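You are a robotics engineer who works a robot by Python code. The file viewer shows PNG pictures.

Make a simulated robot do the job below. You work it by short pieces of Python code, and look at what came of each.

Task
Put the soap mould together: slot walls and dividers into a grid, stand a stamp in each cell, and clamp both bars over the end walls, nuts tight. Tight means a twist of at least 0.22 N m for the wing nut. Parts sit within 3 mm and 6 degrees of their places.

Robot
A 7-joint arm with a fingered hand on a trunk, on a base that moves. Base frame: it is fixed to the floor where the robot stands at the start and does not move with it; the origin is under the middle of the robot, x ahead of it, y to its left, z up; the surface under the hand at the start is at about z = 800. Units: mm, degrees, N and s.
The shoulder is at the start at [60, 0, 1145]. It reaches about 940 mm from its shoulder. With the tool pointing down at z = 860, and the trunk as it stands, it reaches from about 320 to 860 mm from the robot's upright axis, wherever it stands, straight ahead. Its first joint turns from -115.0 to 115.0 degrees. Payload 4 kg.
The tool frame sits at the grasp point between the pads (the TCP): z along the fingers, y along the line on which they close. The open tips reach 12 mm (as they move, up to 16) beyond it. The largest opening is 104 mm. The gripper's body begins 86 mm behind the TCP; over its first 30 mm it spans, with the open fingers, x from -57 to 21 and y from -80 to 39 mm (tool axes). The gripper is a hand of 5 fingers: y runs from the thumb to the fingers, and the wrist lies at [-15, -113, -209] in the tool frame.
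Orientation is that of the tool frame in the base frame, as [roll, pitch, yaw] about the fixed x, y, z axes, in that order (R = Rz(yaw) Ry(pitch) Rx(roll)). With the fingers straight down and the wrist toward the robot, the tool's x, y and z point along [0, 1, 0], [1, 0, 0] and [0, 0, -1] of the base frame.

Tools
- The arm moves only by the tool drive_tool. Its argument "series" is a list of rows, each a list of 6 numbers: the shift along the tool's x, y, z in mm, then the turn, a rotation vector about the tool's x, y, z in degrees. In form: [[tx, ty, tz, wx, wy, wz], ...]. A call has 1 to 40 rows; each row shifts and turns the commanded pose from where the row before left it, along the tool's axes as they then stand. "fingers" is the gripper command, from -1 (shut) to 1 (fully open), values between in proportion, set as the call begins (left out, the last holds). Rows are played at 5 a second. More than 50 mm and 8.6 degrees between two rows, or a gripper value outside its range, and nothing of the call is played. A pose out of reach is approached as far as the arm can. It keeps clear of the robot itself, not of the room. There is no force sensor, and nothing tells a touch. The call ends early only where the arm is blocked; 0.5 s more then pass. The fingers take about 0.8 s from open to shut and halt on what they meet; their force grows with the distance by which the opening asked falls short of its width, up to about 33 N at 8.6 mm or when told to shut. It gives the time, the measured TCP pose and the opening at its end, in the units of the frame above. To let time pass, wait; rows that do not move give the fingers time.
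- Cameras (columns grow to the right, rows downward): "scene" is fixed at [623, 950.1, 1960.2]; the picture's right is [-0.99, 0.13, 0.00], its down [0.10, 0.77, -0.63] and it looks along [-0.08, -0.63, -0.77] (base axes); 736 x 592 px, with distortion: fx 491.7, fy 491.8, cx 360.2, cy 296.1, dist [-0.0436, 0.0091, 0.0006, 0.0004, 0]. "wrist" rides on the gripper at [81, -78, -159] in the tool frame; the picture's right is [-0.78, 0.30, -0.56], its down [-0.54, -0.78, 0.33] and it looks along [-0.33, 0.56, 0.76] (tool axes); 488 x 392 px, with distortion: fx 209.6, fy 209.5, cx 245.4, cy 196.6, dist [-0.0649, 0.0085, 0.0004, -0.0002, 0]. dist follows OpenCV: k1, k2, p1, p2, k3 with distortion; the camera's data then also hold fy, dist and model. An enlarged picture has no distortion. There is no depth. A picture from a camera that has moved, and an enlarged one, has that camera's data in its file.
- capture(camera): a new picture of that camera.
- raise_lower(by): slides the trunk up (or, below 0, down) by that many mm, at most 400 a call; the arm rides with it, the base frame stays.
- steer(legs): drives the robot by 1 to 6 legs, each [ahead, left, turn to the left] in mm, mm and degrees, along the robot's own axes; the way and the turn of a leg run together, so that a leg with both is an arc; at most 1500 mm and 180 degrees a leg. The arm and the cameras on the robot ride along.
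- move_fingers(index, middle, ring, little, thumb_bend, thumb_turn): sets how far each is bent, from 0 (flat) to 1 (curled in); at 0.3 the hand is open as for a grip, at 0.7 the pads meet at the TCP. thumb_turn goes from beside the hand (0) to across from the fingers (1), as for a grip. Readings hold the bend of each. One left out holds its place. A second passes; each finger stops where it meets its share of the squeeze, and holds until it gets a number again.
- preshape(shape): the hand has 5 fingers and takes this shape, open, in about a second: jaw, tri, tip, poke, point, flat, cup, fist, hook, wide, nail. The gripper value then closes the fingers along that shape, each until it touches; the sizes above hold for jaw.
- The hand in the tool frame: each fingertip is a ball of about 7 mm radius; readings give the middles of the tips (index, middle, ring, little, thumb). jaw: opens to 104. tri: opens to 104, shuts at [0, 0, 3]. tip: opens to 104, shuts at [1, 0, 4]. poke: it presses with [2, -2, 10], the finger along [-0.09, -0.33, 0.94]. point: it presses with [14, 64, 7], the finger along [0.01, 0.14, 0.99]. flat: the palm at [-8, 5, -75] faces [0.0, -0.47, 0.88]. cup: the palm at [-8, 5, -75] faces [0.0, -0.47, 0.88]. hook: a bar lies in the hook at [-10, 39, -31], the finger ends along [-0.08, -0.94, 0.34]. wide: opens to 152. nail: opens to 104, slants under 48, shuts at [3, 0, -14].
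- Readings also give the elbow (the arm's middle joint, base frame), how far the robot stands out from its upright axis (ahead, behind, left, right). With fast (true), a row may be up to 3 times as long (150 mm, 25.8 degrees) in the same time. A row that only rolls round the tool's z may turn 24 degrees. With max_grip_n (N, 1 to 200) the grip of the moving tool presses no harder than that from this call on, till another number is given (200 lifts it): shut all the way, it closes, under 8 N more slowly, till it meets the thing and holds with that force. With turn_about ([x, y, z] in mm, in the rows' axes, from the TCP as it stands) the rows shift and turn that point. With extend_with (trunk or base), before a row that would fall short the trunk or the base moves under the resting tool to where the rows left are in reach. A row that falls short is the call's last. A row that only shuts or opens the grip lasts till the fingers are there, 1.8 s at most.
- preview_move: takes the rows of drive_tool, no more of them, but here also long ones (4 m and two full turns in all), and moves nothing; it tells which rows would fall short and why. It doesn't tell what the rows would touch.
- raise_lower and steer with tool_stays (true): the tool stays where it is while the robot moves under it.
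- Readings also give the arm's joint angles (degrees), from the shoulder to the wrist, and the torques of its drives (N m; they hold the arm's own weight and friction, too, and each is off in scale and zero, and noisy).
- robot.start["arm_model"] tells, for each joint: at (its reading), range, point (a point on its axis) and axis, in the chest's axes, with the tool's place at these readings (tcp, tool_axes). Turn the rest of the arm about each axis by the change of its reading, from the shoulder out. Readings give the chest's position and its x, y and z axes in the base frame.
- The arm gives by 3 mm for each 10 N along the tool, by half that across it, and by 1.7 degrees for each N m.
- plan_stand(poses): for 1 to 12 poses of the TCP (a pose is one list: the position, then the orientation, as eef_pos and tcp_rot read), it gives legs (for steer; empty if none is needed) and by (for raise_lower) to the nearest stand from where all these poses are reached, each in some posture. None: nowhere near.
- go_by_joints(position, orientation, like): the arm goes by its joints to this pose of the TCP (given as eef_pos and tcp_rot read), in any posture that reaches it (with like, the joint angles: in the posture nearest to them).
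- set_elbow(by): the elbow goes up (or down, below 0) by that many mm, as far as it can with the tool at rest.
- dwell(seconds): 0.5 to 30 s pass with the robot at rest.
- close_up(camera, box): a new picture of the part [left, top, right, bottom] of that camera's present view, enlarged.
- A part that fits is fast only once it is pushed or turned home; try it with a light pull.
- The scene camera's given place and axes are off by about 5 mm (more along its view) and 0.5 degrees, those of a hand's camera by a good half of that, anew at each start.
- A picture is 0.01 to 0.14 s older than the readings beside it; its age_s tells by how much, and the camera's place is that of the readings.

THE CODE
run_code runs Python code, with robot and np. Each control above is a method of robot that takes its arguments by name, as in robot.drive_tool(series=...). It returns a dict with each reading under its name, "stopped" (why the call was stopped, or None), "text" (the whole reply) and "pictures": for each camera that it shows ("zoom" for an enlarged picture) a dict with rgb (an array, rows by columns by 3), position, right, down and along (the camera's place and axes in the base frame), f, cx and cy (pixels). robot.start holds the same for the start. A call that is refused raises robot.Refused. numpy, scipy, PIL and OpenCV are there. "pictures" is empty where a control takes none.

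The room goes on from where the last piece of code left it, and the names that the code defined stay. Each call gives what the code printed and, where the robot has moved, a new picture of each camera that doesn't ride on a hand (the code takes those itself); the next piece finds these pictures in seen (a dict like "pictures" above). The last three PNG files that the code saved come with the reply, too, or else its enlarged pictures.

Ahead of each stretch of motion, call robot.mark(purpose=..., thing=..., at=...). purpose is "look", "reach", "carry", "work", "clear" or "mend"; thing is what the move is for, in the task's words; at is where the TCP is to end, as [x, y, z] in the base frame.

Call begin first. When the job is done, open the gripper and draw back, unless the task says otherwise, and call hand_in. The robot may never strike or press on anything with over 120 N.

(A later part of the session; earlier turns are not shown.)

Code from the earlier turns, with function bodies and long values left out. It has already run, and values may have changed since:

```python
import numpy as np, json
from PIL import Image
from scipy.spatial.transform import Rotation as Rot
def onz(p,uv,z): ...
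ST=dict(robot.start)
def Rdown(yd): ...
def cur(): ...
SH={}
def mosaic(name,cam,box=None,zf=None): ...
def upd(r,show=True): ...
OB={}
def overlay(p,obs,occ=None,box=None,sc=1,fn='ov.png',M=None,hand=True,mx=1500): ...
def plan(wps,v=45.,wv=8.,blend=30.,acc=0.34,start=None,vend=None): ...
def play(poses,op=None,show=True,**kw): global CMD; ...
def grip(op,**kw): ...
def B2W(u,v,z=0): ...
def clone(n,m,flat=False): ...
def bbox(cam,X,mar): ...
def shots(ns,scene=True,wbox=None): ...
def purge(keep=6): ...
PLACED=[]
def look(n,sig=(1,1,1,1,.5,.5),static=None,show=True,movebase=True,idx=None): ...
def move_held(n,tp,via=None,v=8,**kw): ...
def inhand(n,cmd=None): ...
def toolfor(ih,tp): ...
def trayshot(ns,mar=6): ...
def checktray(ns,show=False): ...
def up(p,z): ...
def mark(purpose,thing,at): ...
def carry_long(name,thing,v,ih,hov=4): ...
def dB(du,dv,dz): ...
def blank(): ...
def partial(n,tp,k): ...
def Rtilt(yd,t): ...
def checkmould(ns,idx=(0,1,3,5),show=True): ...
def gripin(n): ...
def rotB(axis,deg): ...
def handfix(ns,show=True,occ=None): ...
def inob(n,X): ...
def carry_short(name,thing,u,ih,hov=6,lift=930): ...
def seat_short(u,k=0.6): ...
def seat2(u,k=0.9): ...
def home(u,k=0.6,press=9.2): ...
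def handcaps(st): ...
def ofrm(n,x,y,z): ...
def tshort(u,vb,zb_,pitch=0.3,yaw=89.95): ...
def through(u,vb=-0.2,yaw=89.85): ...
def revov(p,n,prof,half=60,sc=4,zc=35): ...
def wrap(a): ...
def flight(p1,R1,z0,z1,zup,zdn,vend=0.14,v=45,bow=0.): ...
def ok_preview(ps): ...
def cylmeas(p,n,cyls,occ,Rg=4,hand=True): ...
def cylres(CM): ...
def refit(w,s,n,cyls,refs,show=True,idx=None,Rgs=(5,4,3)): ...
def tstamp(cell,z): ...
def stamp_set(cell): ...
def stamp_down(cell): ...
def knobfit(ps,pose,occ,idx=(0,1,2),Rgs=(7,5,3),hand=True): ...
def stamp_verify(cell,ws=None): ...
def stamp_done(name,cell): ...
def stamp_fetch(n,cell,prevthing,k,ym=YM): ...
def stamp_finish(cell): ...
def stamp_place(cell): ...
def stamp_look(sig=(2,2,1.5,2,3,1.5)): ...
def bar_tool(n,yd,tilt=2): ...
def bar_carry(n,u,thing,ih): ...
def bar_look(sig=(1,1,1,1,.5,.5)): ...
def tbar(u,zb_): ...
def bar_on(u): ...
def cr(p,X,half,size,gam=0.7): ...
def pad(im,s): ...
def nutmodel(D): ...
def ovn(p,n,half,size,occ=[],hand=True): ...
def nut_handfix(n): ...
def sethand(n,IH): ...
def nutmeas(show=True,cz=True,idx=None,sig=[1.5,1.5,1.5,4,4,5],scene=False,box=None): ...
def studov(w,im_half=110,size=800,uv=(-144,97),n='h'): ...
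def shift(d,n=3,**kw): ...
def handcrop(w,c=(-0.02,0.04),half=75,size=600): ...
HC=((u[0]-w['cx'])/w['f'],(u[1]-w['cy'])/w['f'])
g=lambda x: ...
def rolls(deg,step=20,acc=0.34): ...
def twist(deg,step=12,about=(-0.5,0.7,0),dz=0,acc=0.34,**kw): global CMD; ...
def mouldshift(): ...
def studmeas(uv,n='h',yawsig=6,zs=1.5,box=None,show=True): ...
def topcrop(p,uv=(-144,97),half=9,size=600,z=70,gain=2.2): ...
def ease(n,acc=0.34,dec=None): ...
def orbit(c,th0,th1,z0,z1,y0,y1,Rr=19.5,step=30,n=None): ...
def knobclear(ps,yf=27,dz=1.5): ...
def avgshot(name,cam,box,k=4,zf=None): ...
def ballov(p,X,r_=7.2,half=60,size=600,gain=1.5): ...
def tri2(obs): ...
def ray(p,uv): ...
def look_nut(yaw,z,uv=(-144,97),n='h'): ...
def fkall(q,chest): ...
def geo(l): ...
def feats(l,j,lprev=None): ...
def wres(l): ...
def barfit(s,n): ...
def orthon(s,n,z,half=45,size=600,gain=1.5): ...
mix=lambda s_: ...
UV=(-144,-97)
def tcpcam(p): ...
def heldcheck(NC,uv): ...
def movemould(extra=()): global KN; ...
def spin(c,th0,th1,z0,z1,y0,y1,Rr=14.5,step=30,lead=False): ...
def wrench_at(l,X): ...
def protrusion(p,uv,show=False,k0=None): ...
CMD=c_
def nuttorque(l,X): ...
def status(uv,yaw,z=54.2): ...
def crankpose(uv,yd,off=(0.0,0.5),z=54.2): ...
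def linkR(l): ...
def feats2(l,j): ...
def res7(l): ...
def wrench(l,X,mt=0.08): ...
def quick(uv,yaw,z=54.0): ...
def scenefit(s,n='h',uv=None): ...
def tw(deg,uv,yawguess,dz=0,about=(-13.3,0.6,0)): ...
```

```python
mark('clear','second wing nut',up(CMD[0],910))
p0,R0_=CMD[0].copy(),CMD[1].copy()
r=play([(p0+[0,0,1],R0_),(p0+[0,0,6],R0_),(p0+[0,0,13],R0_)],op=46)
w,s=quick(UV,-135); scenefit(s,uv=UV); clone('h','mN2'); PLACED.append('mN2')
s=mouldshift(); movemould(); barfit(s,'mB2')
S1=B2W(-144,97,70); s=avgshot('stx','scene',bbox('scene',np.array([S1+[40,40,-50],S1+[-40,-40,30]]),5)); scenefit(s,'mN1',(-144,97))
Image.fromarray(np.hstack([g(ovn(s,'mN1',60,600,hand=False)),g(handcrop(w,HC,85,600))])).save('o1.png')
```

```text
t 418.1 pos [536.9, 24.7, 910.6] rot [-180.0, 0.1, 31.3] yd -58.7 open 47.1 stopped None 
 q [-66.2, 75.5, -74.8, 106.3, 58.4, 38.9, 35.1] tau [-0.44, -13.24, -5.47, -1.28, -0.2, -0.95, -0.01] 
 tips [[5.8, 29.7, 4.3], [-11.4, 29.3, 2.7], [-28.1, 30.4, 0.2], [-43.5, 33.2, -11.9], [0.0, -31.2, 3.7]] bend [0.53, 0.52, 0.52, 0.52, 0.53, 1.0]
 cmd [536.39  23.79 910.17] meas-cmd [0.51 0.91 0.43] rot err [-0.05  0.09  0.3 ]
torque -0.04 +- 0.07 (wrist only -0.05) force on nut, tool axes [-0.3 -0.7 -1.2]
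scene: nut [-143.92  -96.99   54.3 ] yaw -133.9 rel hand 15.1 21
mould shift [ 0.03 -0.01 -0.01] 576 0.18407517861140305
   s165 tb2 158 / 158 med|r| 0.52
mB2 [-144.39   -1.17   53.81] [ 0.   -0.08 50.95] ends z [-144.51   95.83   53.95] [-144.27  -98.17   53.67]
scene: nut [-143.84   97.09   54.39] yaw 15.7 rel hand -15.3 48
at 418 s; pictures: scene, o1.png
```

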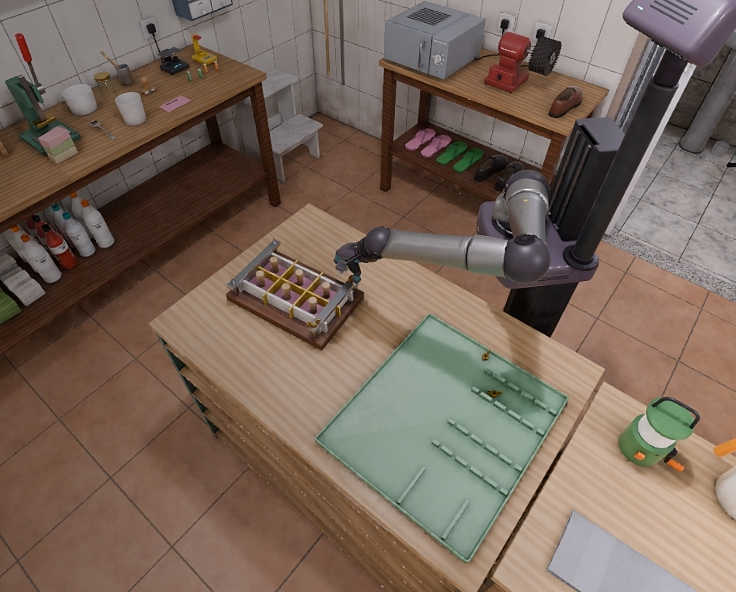

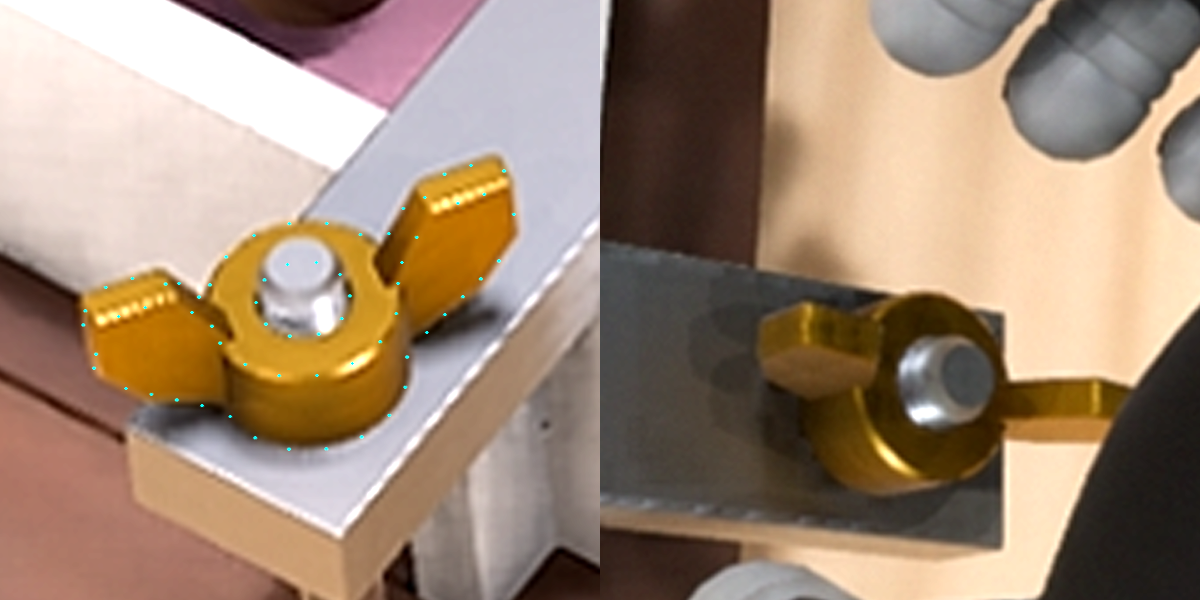

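```python
UV=(-144,97); NT=np.array([-14.4,0.5,0])
def crankpose(uv,yd,off=(0.0,1.0),z=54.2):
    R=Rdown(yd); S=B2W(uv[0],uv[1],z); p=S-R@NT-[off[0],off[1],0]; p[2]=S[2]+14.2; return p,R
pg,Rg_=crankpose(UV,100)
p0,R0_=CMD[0].copy(),CMD[1].copy(); mixy=lambda s_:Rdown(-59+159*s_)
wps=[(up(p0,932),mixy(.06)),(up(p0*.5+pg*.5,945),mixy(.5)),(up(pg,930),mixy(.93)),(pg,Rg_)]
ps=plan(wps,v=14,wv=8.3,blend=25,acc=0.34,vend=0.25); print(len(ps),knobclear(ps,30)); ok_preview(ps)
mark('reach','first wing nut',pg)
r=play(ps)
PLACED.remove('mN1'); w=status(UV,15.7); print('nut in tool',cur()[1].T@(B2W(*UV,54.2)-tcpcam(w)))
```

```text
23 21.84513939168812
t 423.0 pos [633.6, 164.0, 900.7] rot [-179.9, 0.0, -170.1] yd 99.9 open 47.1 stopped None 
 q [4.8, 65.3, 20.6, 58.9, 20.6, 62.4, -105.8] tau [-0.55, -18.37, 1.87, -6.76, 0.48, 0.39, -0.01] 
 tips [[5.8, 29.7, 4.3], [-11.4, 29.3, 2.7], [-28.1, 30.4, 0.2], [-43.5, 33.2, -11.9], [0.0, -31.2, 3.7]] bend [0.53, 0.52, 0.52, 0.52, 0.53, 1.0]
 cmd [634.33 163.27 898.57] meas-cmd [-0.73  0.73  2.13] rot err [-0.1  -0.02 -0.1 ]
cam d [ 0.85 -0.15 -0.42 -0.07 -0.04 -0.02] refs 438 | nut [-143.47   97.01   53.91] yaw 16.2 rel hand 6.2 36 0.65 tcpcam-cmd [0.43 0.32 1.86]
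tan 0.7651530216333999
torque -0.06 +- 0.04 wres [-0.05  0.13 -0.03] force [-0.56  0.09 -0.05]
nut in tool [-14.09   1.29  16.06]
at 423 s; pictures: scene, o1.png
```

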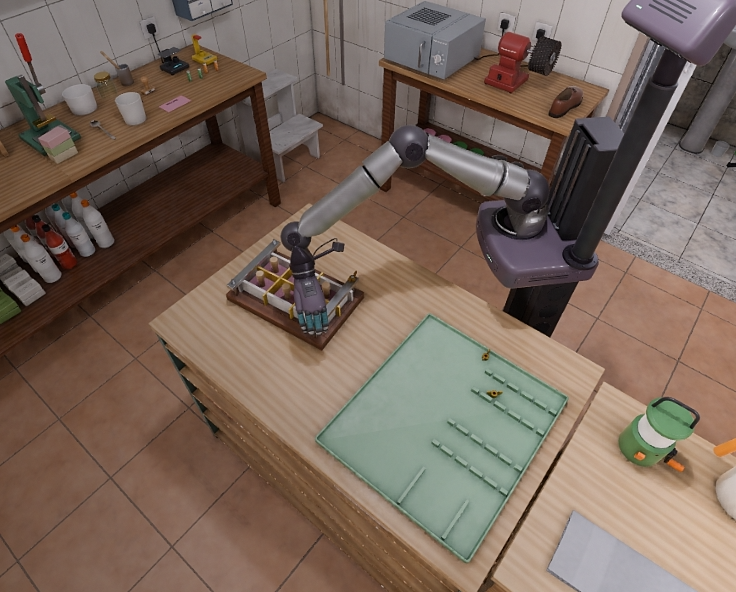

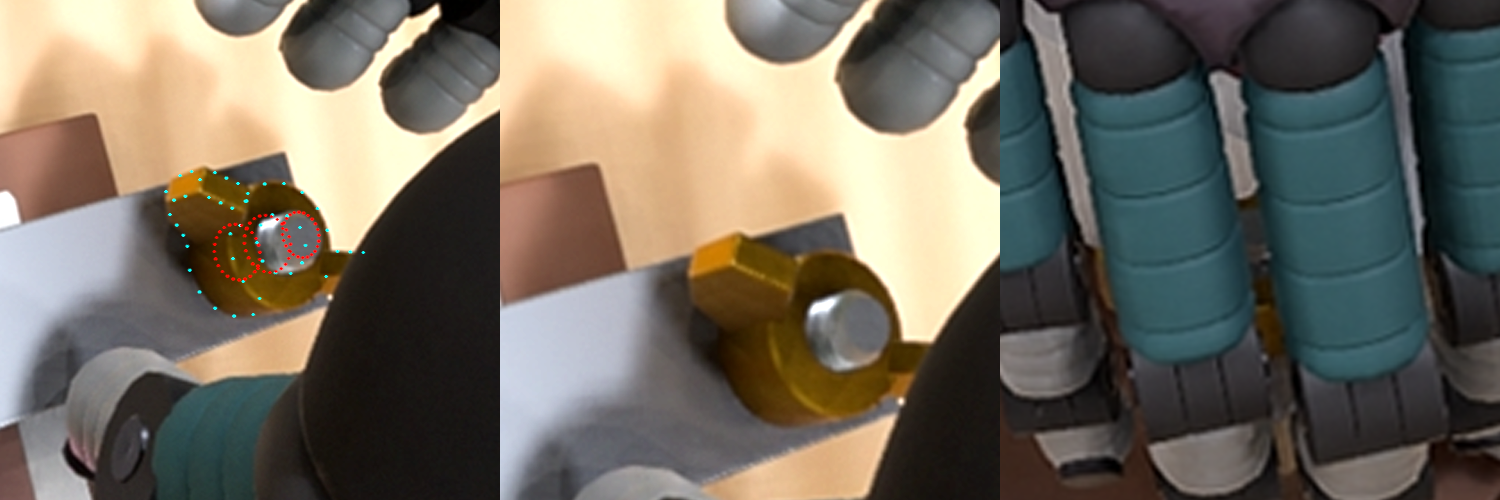

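```python
mark('work','first wing nut',CMD[0])
r=upd(robot.move_fingers(ring=0.72,thumb_bend=0.72))
w,s=quick(UV,-5)
```

```text
t 424.5 pos [635.1, 161.4, 898.9] rot [-179.7, -0.1, -169.8] yd 100.2 open 16.2 stopped None 
 q [4.9, 65.4, 20.5, 58.8, 20.3, 62.5, -106.1] tau [-2.67, -19.27, 3.49, -6.67, 1.27, 0.89, 0.18] 
 tips [[5.8, 29.7, 4.3], [-11.4, 29.3, 2.7], [-26.9, 7.6, -1.1], [-43.1, 31.7, -11.6], [2.5, -0.9, 0.6]] bend [0.53, 0.52, 0.71, 0.52, 0.76, 1.0]
torque 0.11 +- 0.06 (wrist only 0.12) force on nut, tool axes [ 1.5  3.  -2.5]
at 424 s; pictures: scene, o1.png
```

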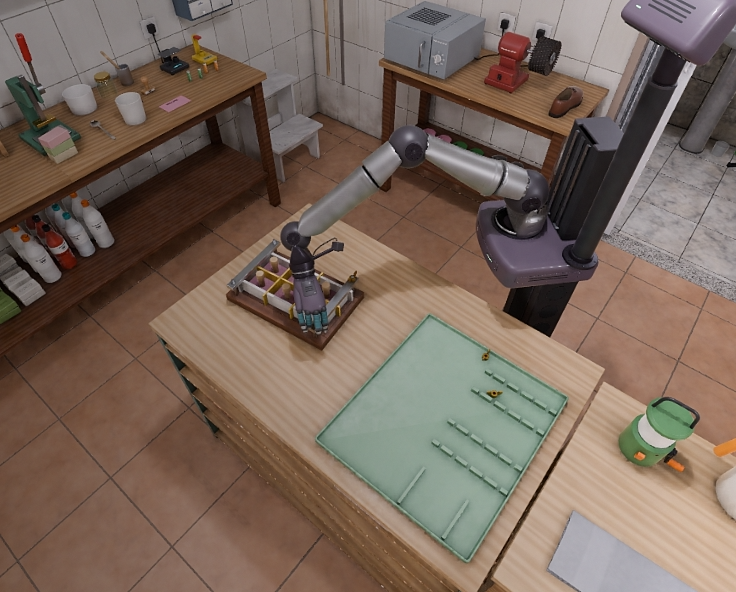

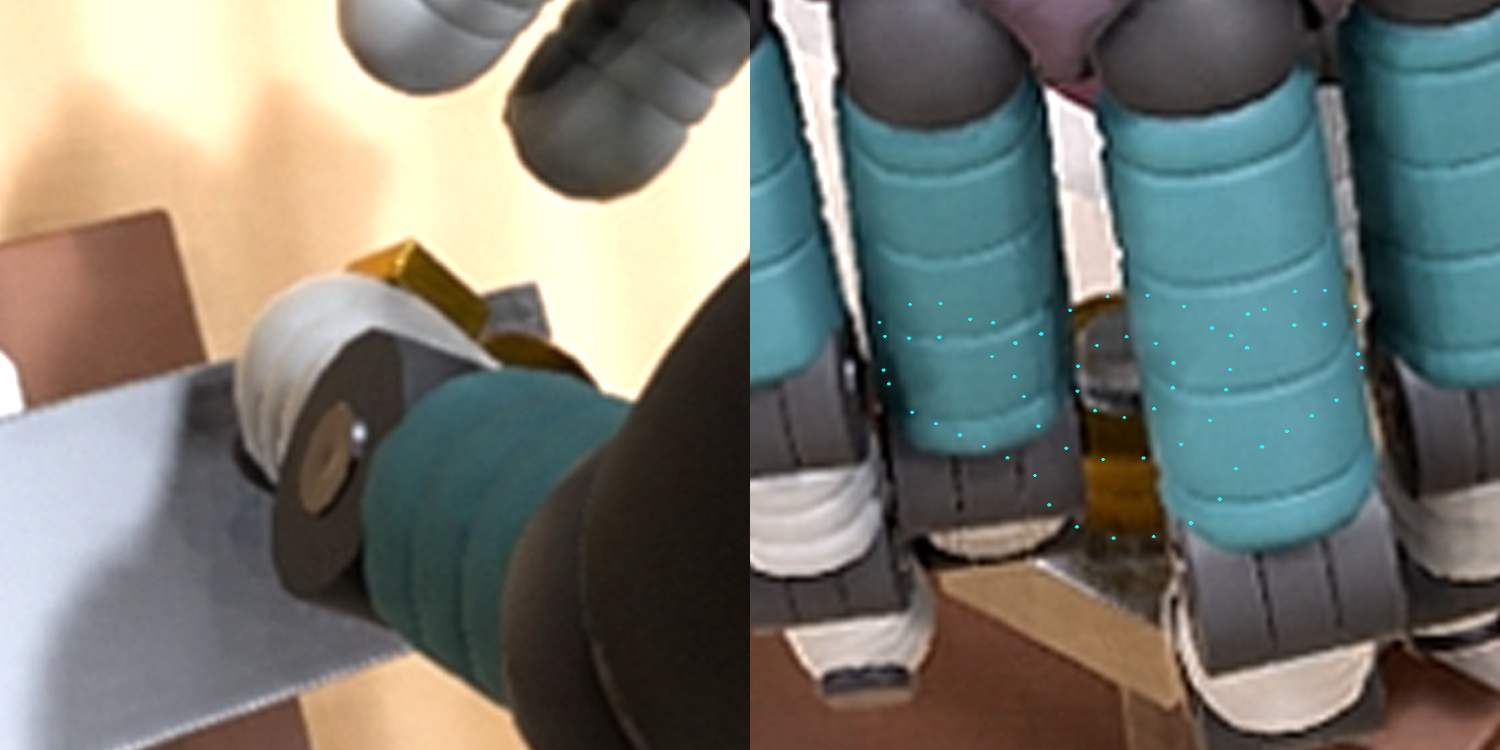

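```python
w,s=tw(45,UV,-38,dz=0.8,about=(-14.2,0.8,0))
```

```text
t 426.6 pos [633.9, 174.7, 900.0] rot [-180.0, -0.1, 145.7] yd 55.7 open 23.9 stopped None 
 q [2.8, 54.1, 16.3, 82.0, 37.0, 25.5, -82.7] tau [-0.72, -16.44, 1.92, -6.86, 0.56, -0.88, 0.15] 
 tips [[5.8, 29.7, 4.3], [-11.4, 29.3, 2.7], [-26.8, 9.7, -1.4], [-43.1, 31.7, -11.6], [-1.6, -8.1, 3.2]] bend [0.53, 0.52, 0.69, 0.52, 0.72, 1.0]
 cmd [636.09 174.02 897.77] meas-cmd [-2.19  0.68  2.23] rot err [0.06 0.08 0.7 ]
torque 0.24 +- 0.06 (wrist only 0.25) force on nut, tool axes [-1.5  4.   2.7]
scene: nut [-144.05   96.99   54.05] yaw -22.7 rel hand 12.3 3
at 427 s; pictures: scene, o1.png
```

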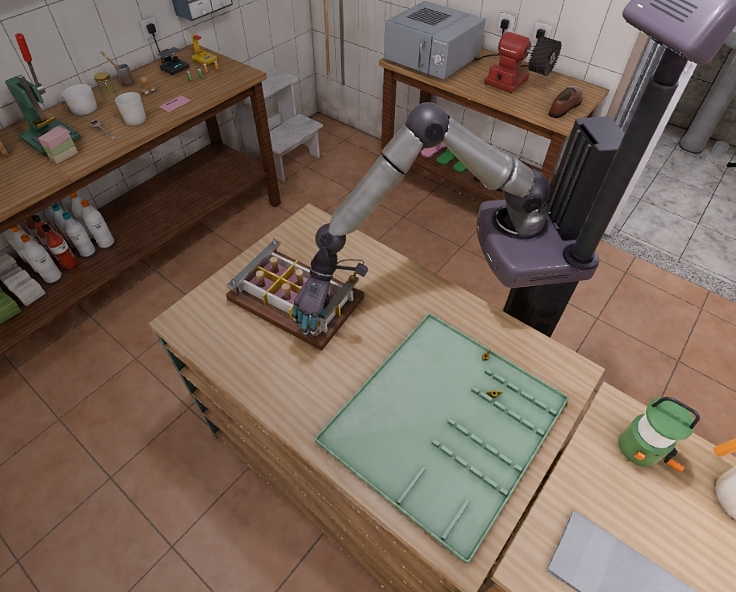

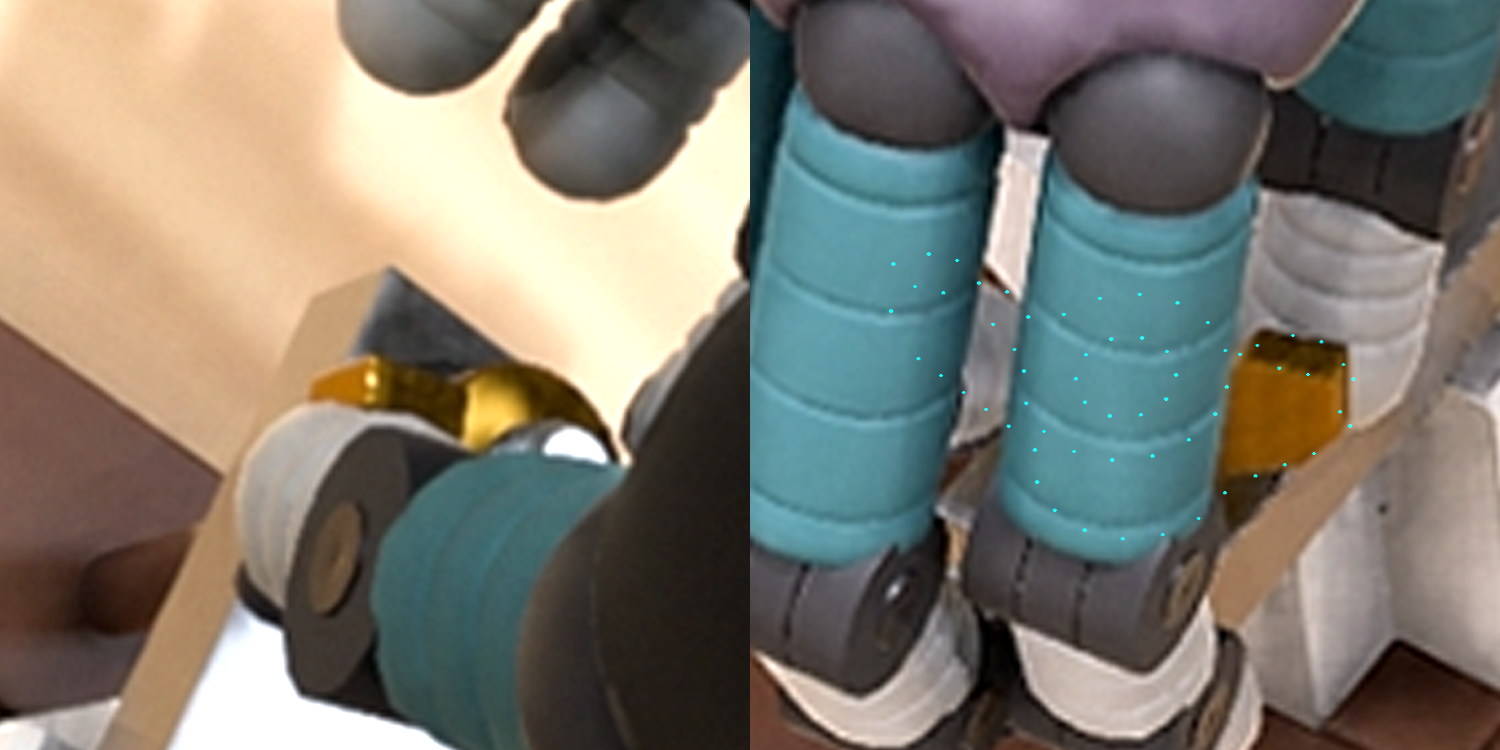

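```python
r=upd(robot.move_fingers(ring=0.79,thumb_bend=0.86)); X=B2W(*UV,68); print(wrench(ST,X))
w,s=tw(12,UV,-34,about=(-14.2,0.8,0))
```

```text
t 427.5 pos [633.7, 174.0, 898.4] rot [-180.0, 0.0, 145.7] yd 55.7 open 22.0 stopped None 
 q [2.9, 54.1, 16.4, 82.2, 37.0, 25.3, -82.9] tau [-1.11, -16.83, 2.2, -8.0, 0.66, -0.96, 0.18] 
 tips [[5.8, 29.7, 4.3], [-11.4, 29.3, 2.7], [-28.4, 10.4, -1.8], [-43.1, 31.7, -11.6], [-1.1, -6.5, 1.7]] bend [0.53, 0.52, 0.69, 0.52, 0.71, 1.0]
(array([ 4.54,  3.08, -2.28]), np.float64(0.2725964107548287), np.float64(0.06391511307804547))
t 428.6 pos [636.0, 175.9, 899.0] rot [-179.8, 0.0, 134.0] yd 44.0 open 23.4 stopped None 
 q [-0.5, 52.1, 13.7, 85.7, 40.7, 16.8, -74.4] tau [-0.81, -16.52, 1.19, -8.38, 0.57, -1.57, 0.23] 
 tips [[5.8, 29.7, 4.3], [-11.4, 29.3, 2.7], [-28.4, 10.4, -1.8], [-43.1, 31.7, -11.6], [-2.1, -8.6, 2.5]] bend [0.53, 0.52, 0.69, 0.52, 0.7, 1.0]
 cmd [637.91 176.37 897.77] meas-cmd [-1.91 -0.47  1.23] rot err [-0.14  0.15  1.  ]
torque 0.39 +- 0.06 (wrist only 0.39) force on nut, tool axes [-2.6  6.8  3.7]
scene: nut [-143.87   97.08   54.42] yaw -33.8 rel hand 13.2 15
at 429 s; pictures: scene, o1.png
```

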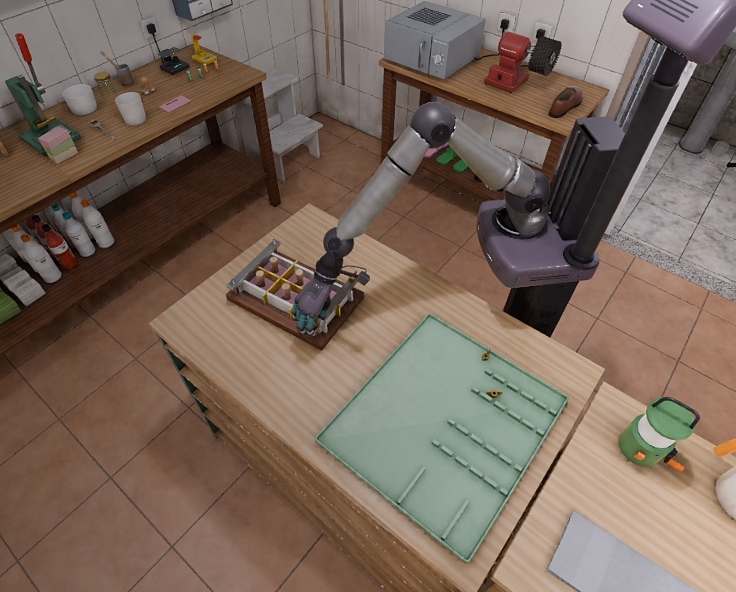

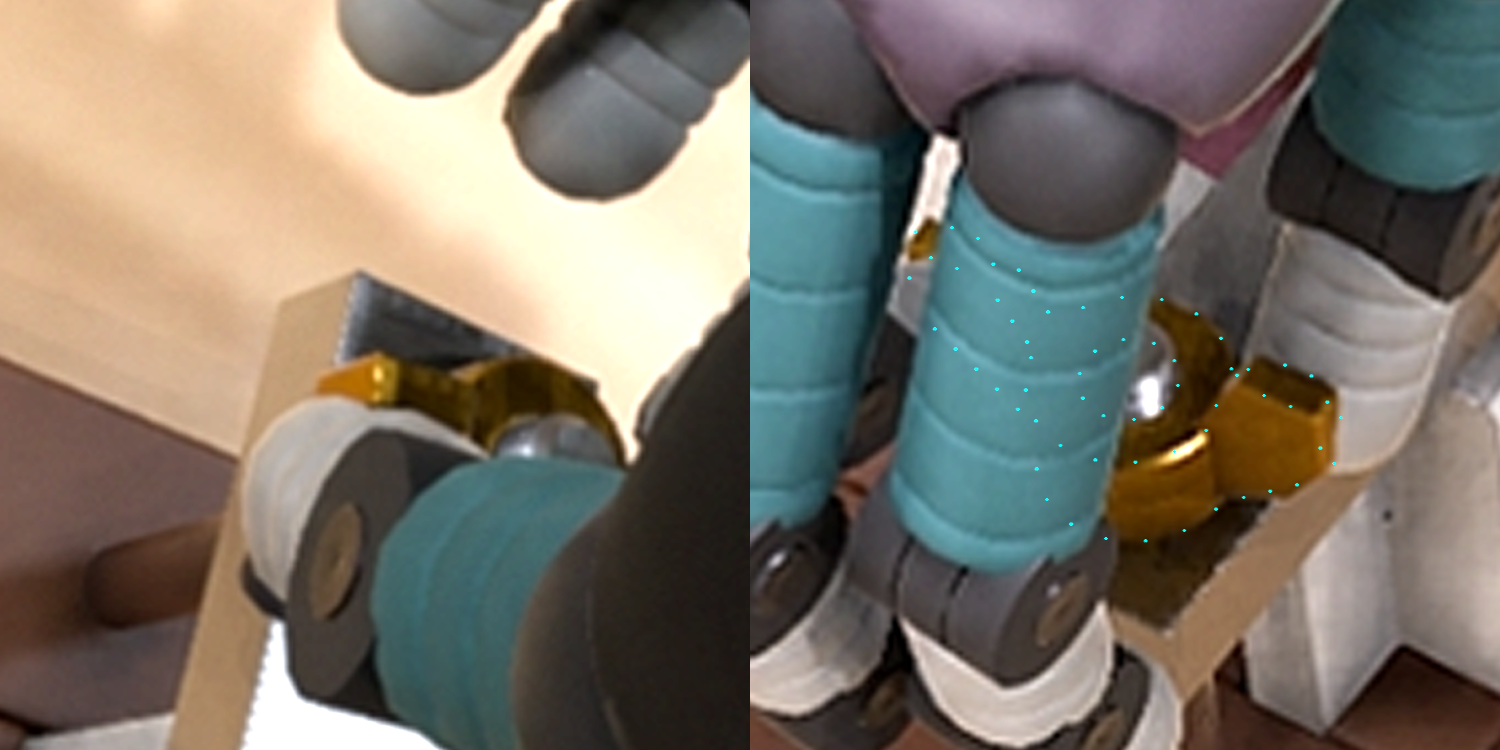

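```python
sA=mosaic('legs','scene',[130,290,500,592],zf=3); sB=mosaic('rbase','scene',[400,170,660,420],zf=4)
Image.fromarray(g(sA['rgb'])).save('o1.png'); Image.fromarray(np.clip(sB['rgb']*2.0,0,255).astype(np.uint8)).save('o2.png')
sc=seen['scene']
for nm,uv in (('corner far left',(150,325)),('corner top',(310,205)),('corner right',(603,370))): print(nm,onz(sc,np.array([uv],float),800.))
poses=[]
for uv,yds in (((144,97),(-50,0,70)),((144,-97),(-60,0,70))):
    for yd in yds: poses.append([float(x) for x in np.r_[B2W(*uv,70),Rot.from_matrix(Rdown(yd)).as_euler('xyz',degrees=True)]])
for n,yd in (('N2',117),('N1',135)): poses.append([float(x) for x in np.r_[OB[n]['pose'][:2],818,Rot.from_matrix(Rdown(yd)).as_euler('xyz',degrees=True)]])
print(robot.plan_stand(poses=poses)['text'])
```

```text
corner far left [1116.41   34.09  800.  ]
corner top [ 617.84 -435.55  800.  ]
corner right [-123.03  353.65  800.  ]
legs: [[225.0, -300.0, 0.0]]
by: 0.0
at 429 s; pictures: scene, o1.png, o2.png
```

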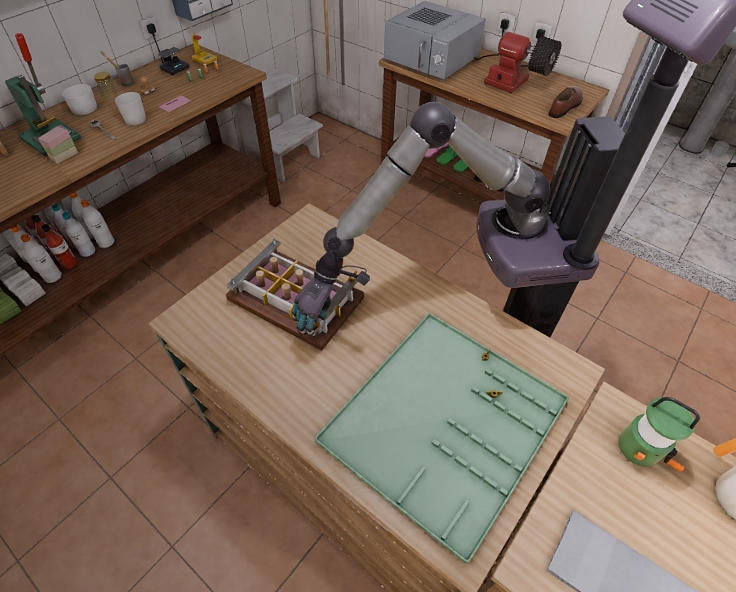

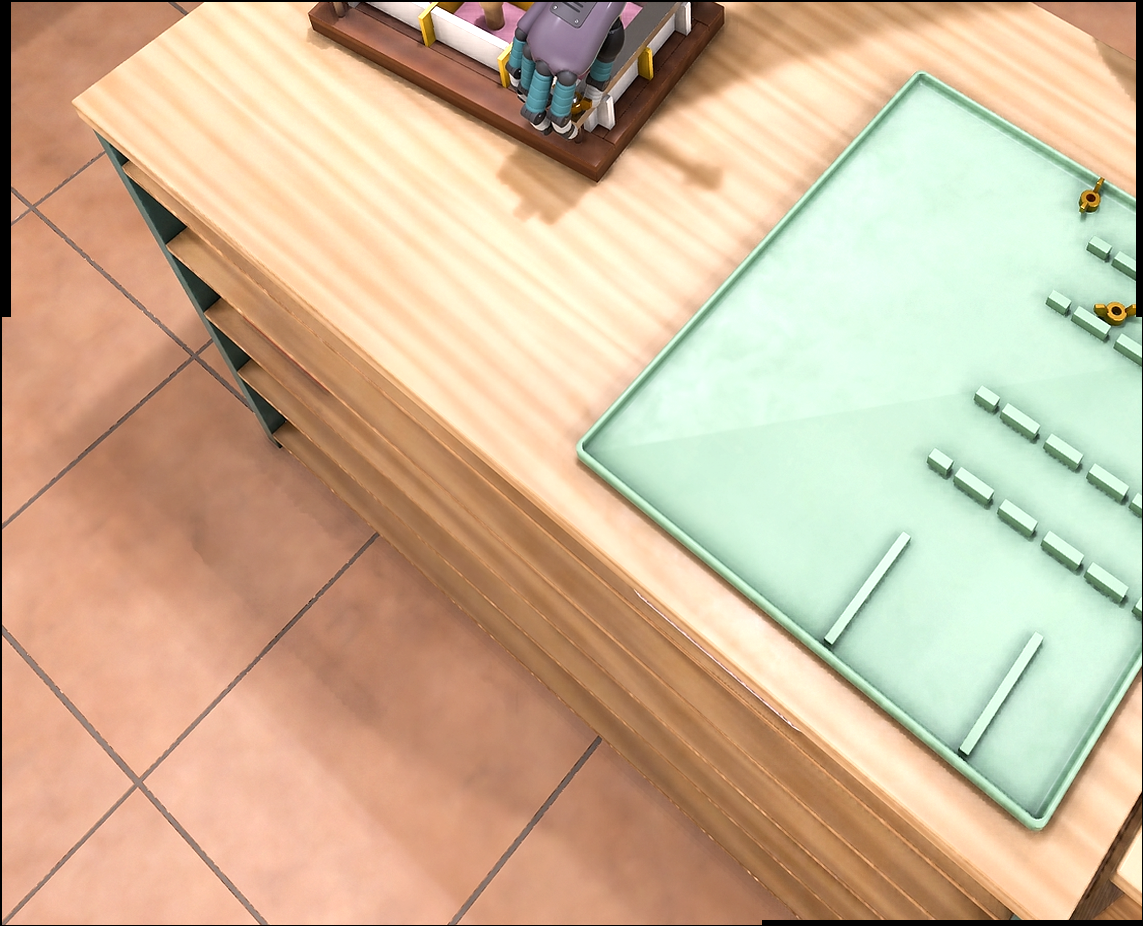

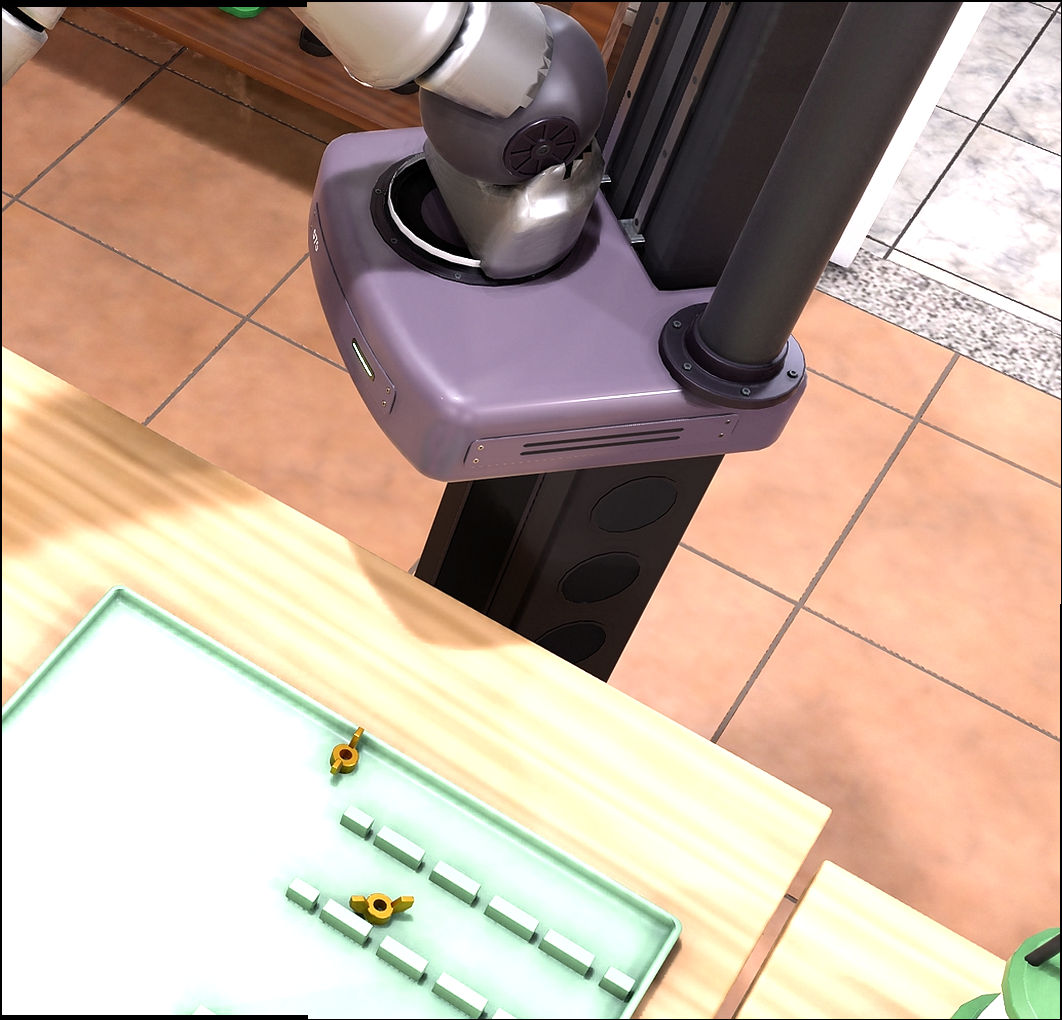

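```python
clone('h','mN1'); PLACED.append('mN1')
N2=OB['N2']['pose']; yd2=N2[5]+128-180; print(yd2)
R1=Rdown(yd2); p1=np.array([N2[0],N2[1],862.])
p0,R0_=CMD[0].copy(),CMD[1].copy()
mark('clear','first wing nut',up(p0,911))
r=play([(p0+[0,0,1],R0_),(p0+[0,0,6],R0_),(p0+[0,0,13],R0_)],op=46)
w,s=quick(UV,-34); scenefit(s,'mN1',UV)
s=mouldshift(); movemould(); barfit(s,'mB2')
ps=flight(p1,R1,z0=950,z1=900,zup=930,zdn=875,vend=0.25); print(len(ps)); ok_preview(ps)
mark('reach','third wing nut',up(p1,818))
r=play(ps)
r=upd(robot.preshape(shape='tip'))
w,s,tcp=nut_handfix('N2')
```

```text
120.13317506476005
t 429.9 pos [638.1, 178.6, 911.5] rot [180.0, 0.2, 133.1] yd 43.1 open 47.6 stopped None 
 q [-1.4, 50.3, 12.7, 86.3, 40.6, 17.1, -72.6] tau [-0.53, -17.02, 0.75, -6.33, 0.16, -0.2, 0.05] 
 tips [[6.8, 30.8, 4.1], [-11.0, 30.6, 3.7], [-27.9, 31.2, 1.3], [-42.4, 32.8, -11.5], [0.0, -32.5, 3.1]] bend [0.52, 0.52, 0.52, 0.52, 0.52, 1.0]
 cmd [637.91 176.37 910.77] meas-cmd [0.19 2.23 0.73] rot err [-0.15 -0.14  0.1 ]
torque 0.03 +- 0.06 (wrist only 0.02) force on nut, tool axes [ 0.4 -1.5 -1. ]
scene: nut [-143.84   97.1    54.52] yaw -33.9 rel hand 13.1 22
mould shift [ 0.06 -0.08  0.01] 517 0.25590181715060994
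   s171 tb2 119 / 122 med|r| 0.26
mB2 [-144.24   -0.98   53.8 ] [ 0.   -0.42 51.03] ends z [-144.48   96.02   54.51] [-144.    -97.97   53.09]
15
t 433.3 pos [199.7, 394.7, 863.8] rot [-180.0, 0.0, -149.8] yd 120.2 open 47.4 stopped None 
 q [-21.8, 52.7, 40.2, 115.1, 27.5, 9.7, -101.2] tau [0.16, -12.14, 2.93, -2.91, 0.05, 0.13, -0.01] 
 tips [[6.2, 30.7, 3.7], [-10.1, 30.5, 4.0], [-27.9, 31.2, 1.3], [-42.4, 32.8, -11.5], [0.8, -31.2, 2.5]] bend [0.52, 0.52, 0.52, 0.52, 0.52, 1.0]
 cmd [200.96 395.76 862.  ] meas-cmd [-1.26 -1.06  1.8 ] rot err [-0.   -0.    0.07]
t 434.2 pos [199.8, 394.8, 863.7] rot [-179.9, 0.0, -149.8] yd 120.2 open 90.2 stopped None 
 q [-21.7, 52.7, 40.3, 115.1, 27.5, 9.6, -101.2] tau [-0.4, -12.42, 2.72, -2.74, 0.1, 0.21, 0.02] 
 tips [[0.0, 58.0, 2.4], [-8.7, -3.9, -44.3], [-25.0, -8.8, -50.2], [-35.9, -8.8, -59.0], [0.5, -58.8, 1.3]] bend [0.31, 0.91, 0.92, 0.94, 0.35, 0.98]
   w172 tmp 60 / 62 med|r| 0.62
nut seen minus known [ 0.04 -1.18  0.39] tcp-cmd [-0.09  0.95  0.89] nut in tool [ 0.4  -0.77 56.29]
at 436 s; pictures: scene, o1.png
```

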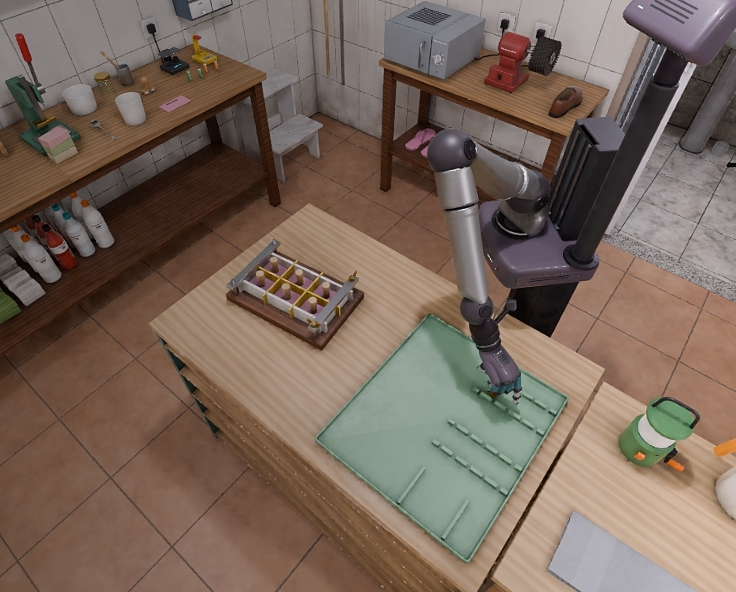

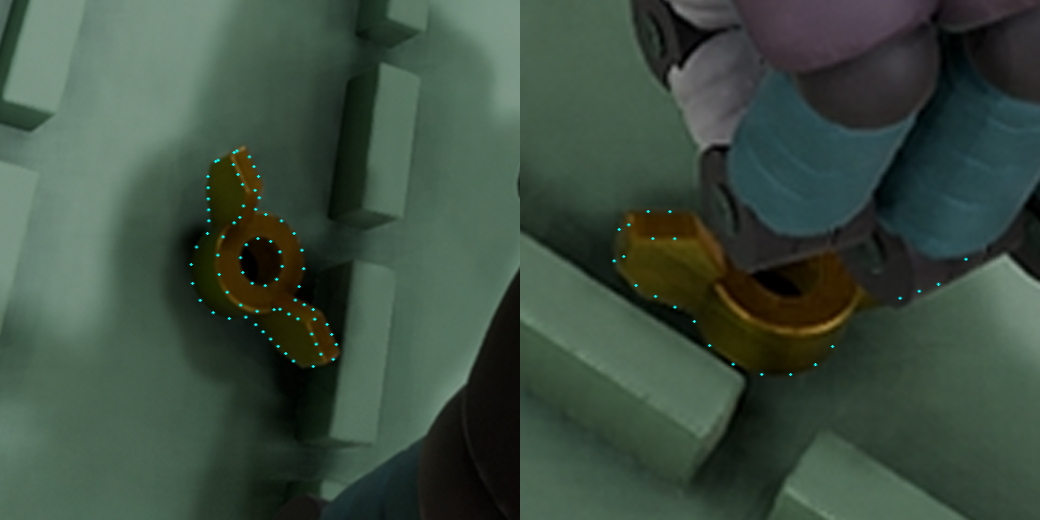

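```python
s_=mouldshift(); movemould(); barfit(s_,'mB2'); barfit(s_,'mB1')
for n_,uv_ in(('mN1',(-144,97)),('mN2',(-144,-97))): scenefit(s_,n_,uv_)
overlay(s_,['mB2','mN1','mN2'],['base']+PLACED,sc=2.5,fn='o2.png')
pos,R=cur(); nt=R.T@(OB['N2']['pose'][:3]-tcp)
p=CMD[0]+R@(nt-[0.3,0.3,10.5])
ps=plan([(p,CMD[1])],v=12,acc=0.3,vend=0.25); print(len(ps),p)
r=play(ps,op=25)
w,s,tcp=nut_handfix('N2')
```

```text
mould shift [-0.08  0.09 -0.01] 581 0.19698084115229295
   s173 tb2 177 / 177 med|r| 0.61
mB2 [-144.4    -1.15   53.91] [ 0.    0.02 50.82] ends z [-144.28   95.85   53.87] [-144.51  -98.15   53.95]
   s173 tb2 185 / 189 med|r| 0.40
mB1 [144.41   0.49  54.04] [ 0.    0.09 50.67] ends z [144.76  97.49  53.88] [144.05 -96.51  54.2 ]
scene: nut [-143.93   97.03   54.15] yaw -33.6 rel hand -63.7 47
scene: nut [-143.78  -96.9    53.96] yaw -133.3 rel hand 16.6 49
7 [201.45 394.71 816.21]
t 444.3 pos [201.5, 395.1, 818.6] rot [-179.9, -0.1, -149.8] yd 120.2 open 23.7 stopped None 
 q [-21.4, 61.4, 39.8, 113.0, 24.4, 4.9, -103.7] tau [-0.47, -12.09, 2.34, -2.22, -0.01, -0.18, -0.03] 
 tips [[0.4, 13.1, 1.9], [-8.8, -3.4, -53.2], [-25.3, -6.8, -60.6], [-36.2, -7.5, -66.3], [1.1, -15.7, 2.1]] bend [0.67, 0.97, 0.99, 1.0, 0.61, 1.0]
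 cmd [201.45 394.71 816.21] meas-cmd [0.05 0.39 2.39] rot err [-0.14  0.04  0.07]
   w174 tmp 40 / 41 med|r| 0.58
nut seen minus known [ 1.48 -2.69  2.36] tcp-cmd [-1.54  3.05  1.5 ] nut in tool [ 0.09 -2.24 11.11]
at 444 s; pictures: scene, o2.png, o1.png
```

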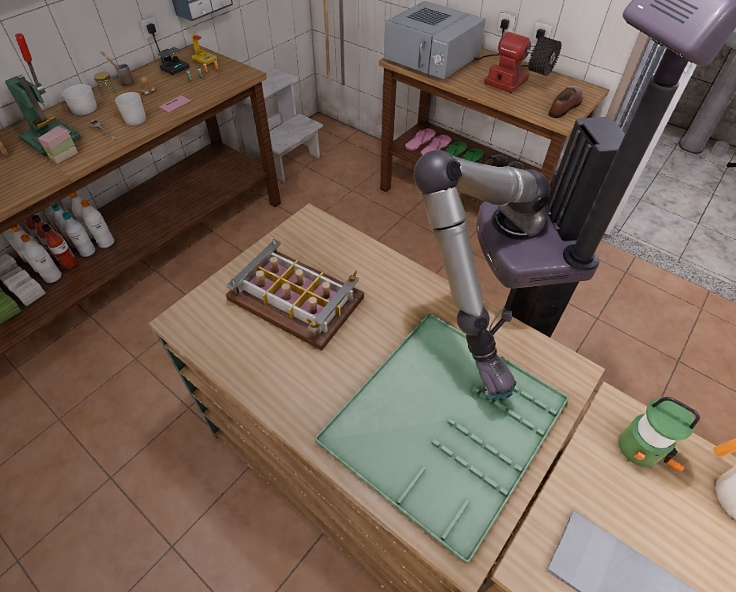

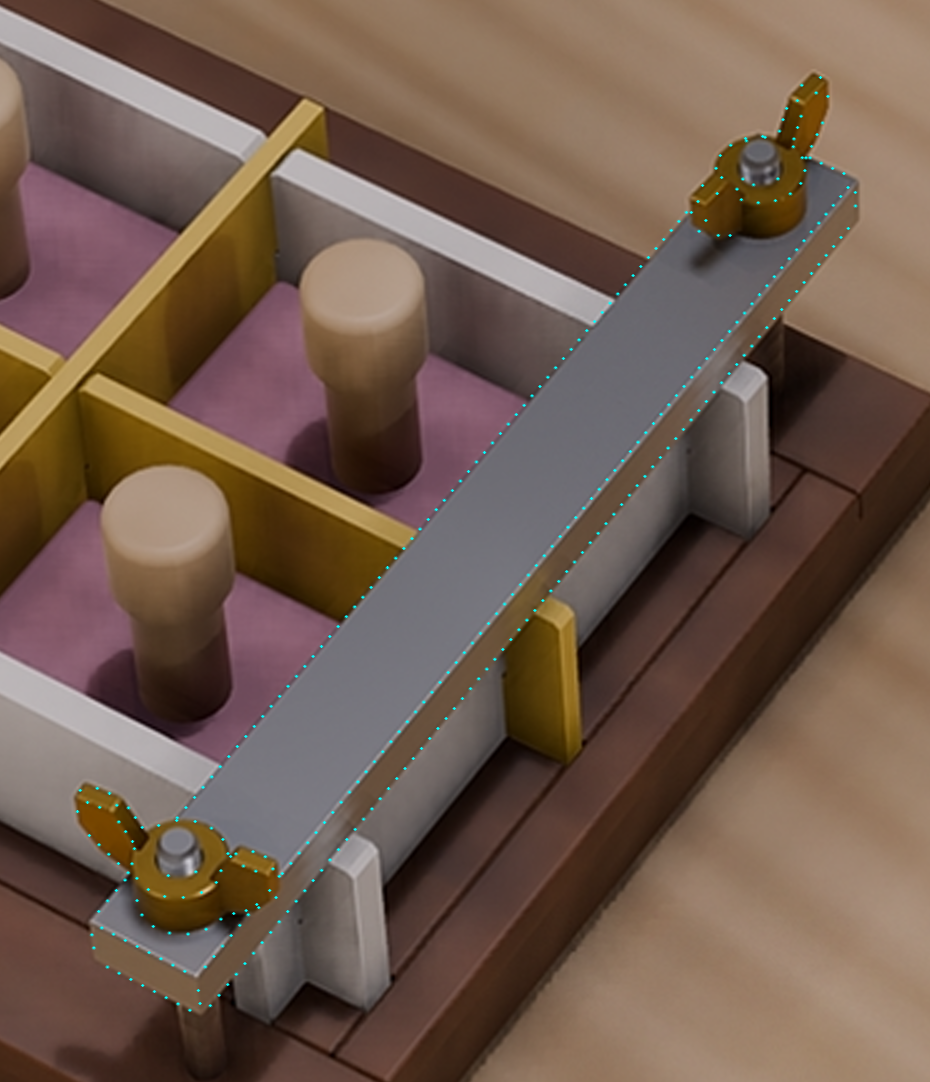

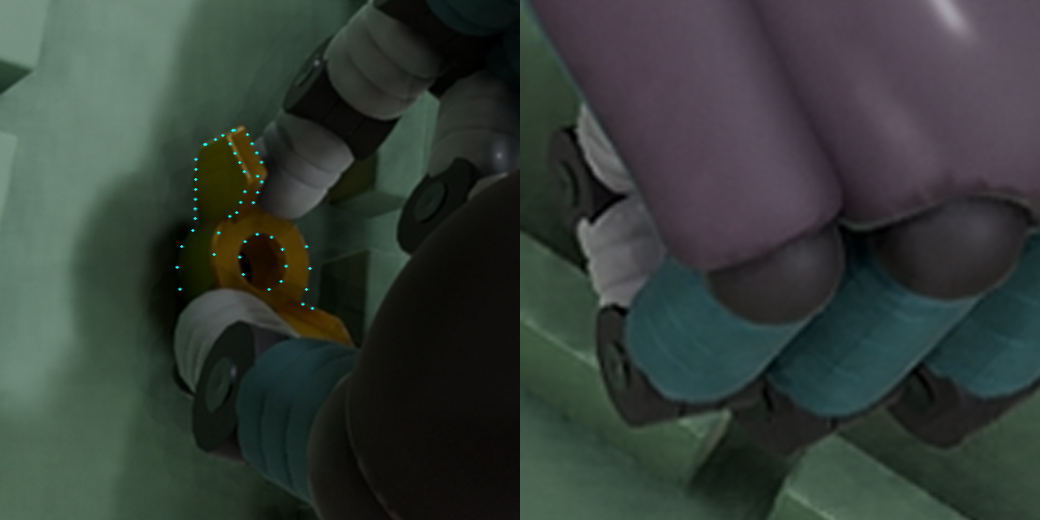

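```python
r=grip(0,max_grip_n=14)
w,s,tcp=nut_handfix('N2')
Image.fromarray(np.hstack([g(g(handcrop(w,HC))),g(g(handcrop(SH['w132'],HC)))])).save('o2.png')
print(wrench(ST,cur()[0]))
```

```text
t 445.4 pos [200.6, 395.5, 817.5] rot [-179.9, 0.1, -149.8] yd 120.2 open 18.5 stopped None 
 q [-21.3, 61.7, 39.8, 113.0, 24.3, 4.8, -103.8] tau [-0.32, -13.38, 2.87, -1.65, 0.06, 0.33, 0.03] 
 tips [[1.1, 12.1, 2.4], [-8.7, -1.8, -58.5], [-25.4, -5.2, -66.2], [-37.0, -5.7, -70.7], [0.2, -17.1, 1.9]] bend [0.67, 1.0, 1.0, 1.0, 0.63, 1.0]
 cmd [201.45 394.71 816.21] meas-cmd [-0.85  0.79  1.29] rot err [-0.04 -0.14  0.07]
   w175 tmp 39 / 45 med|r| 0.32
nut seen minus known [ 1.02 -1.92 12.03] tcp-cmd [-1.41  2.3   0.67] nut in tool [-0.15 -1.53 10.28]
(array([ 0.21, -0.7 ,  0.81]), np.float64(-0.004760650853677825), np.float64(0.059434678703799954))
at 445 s; pictures: scene, o1.png, o2.png
```

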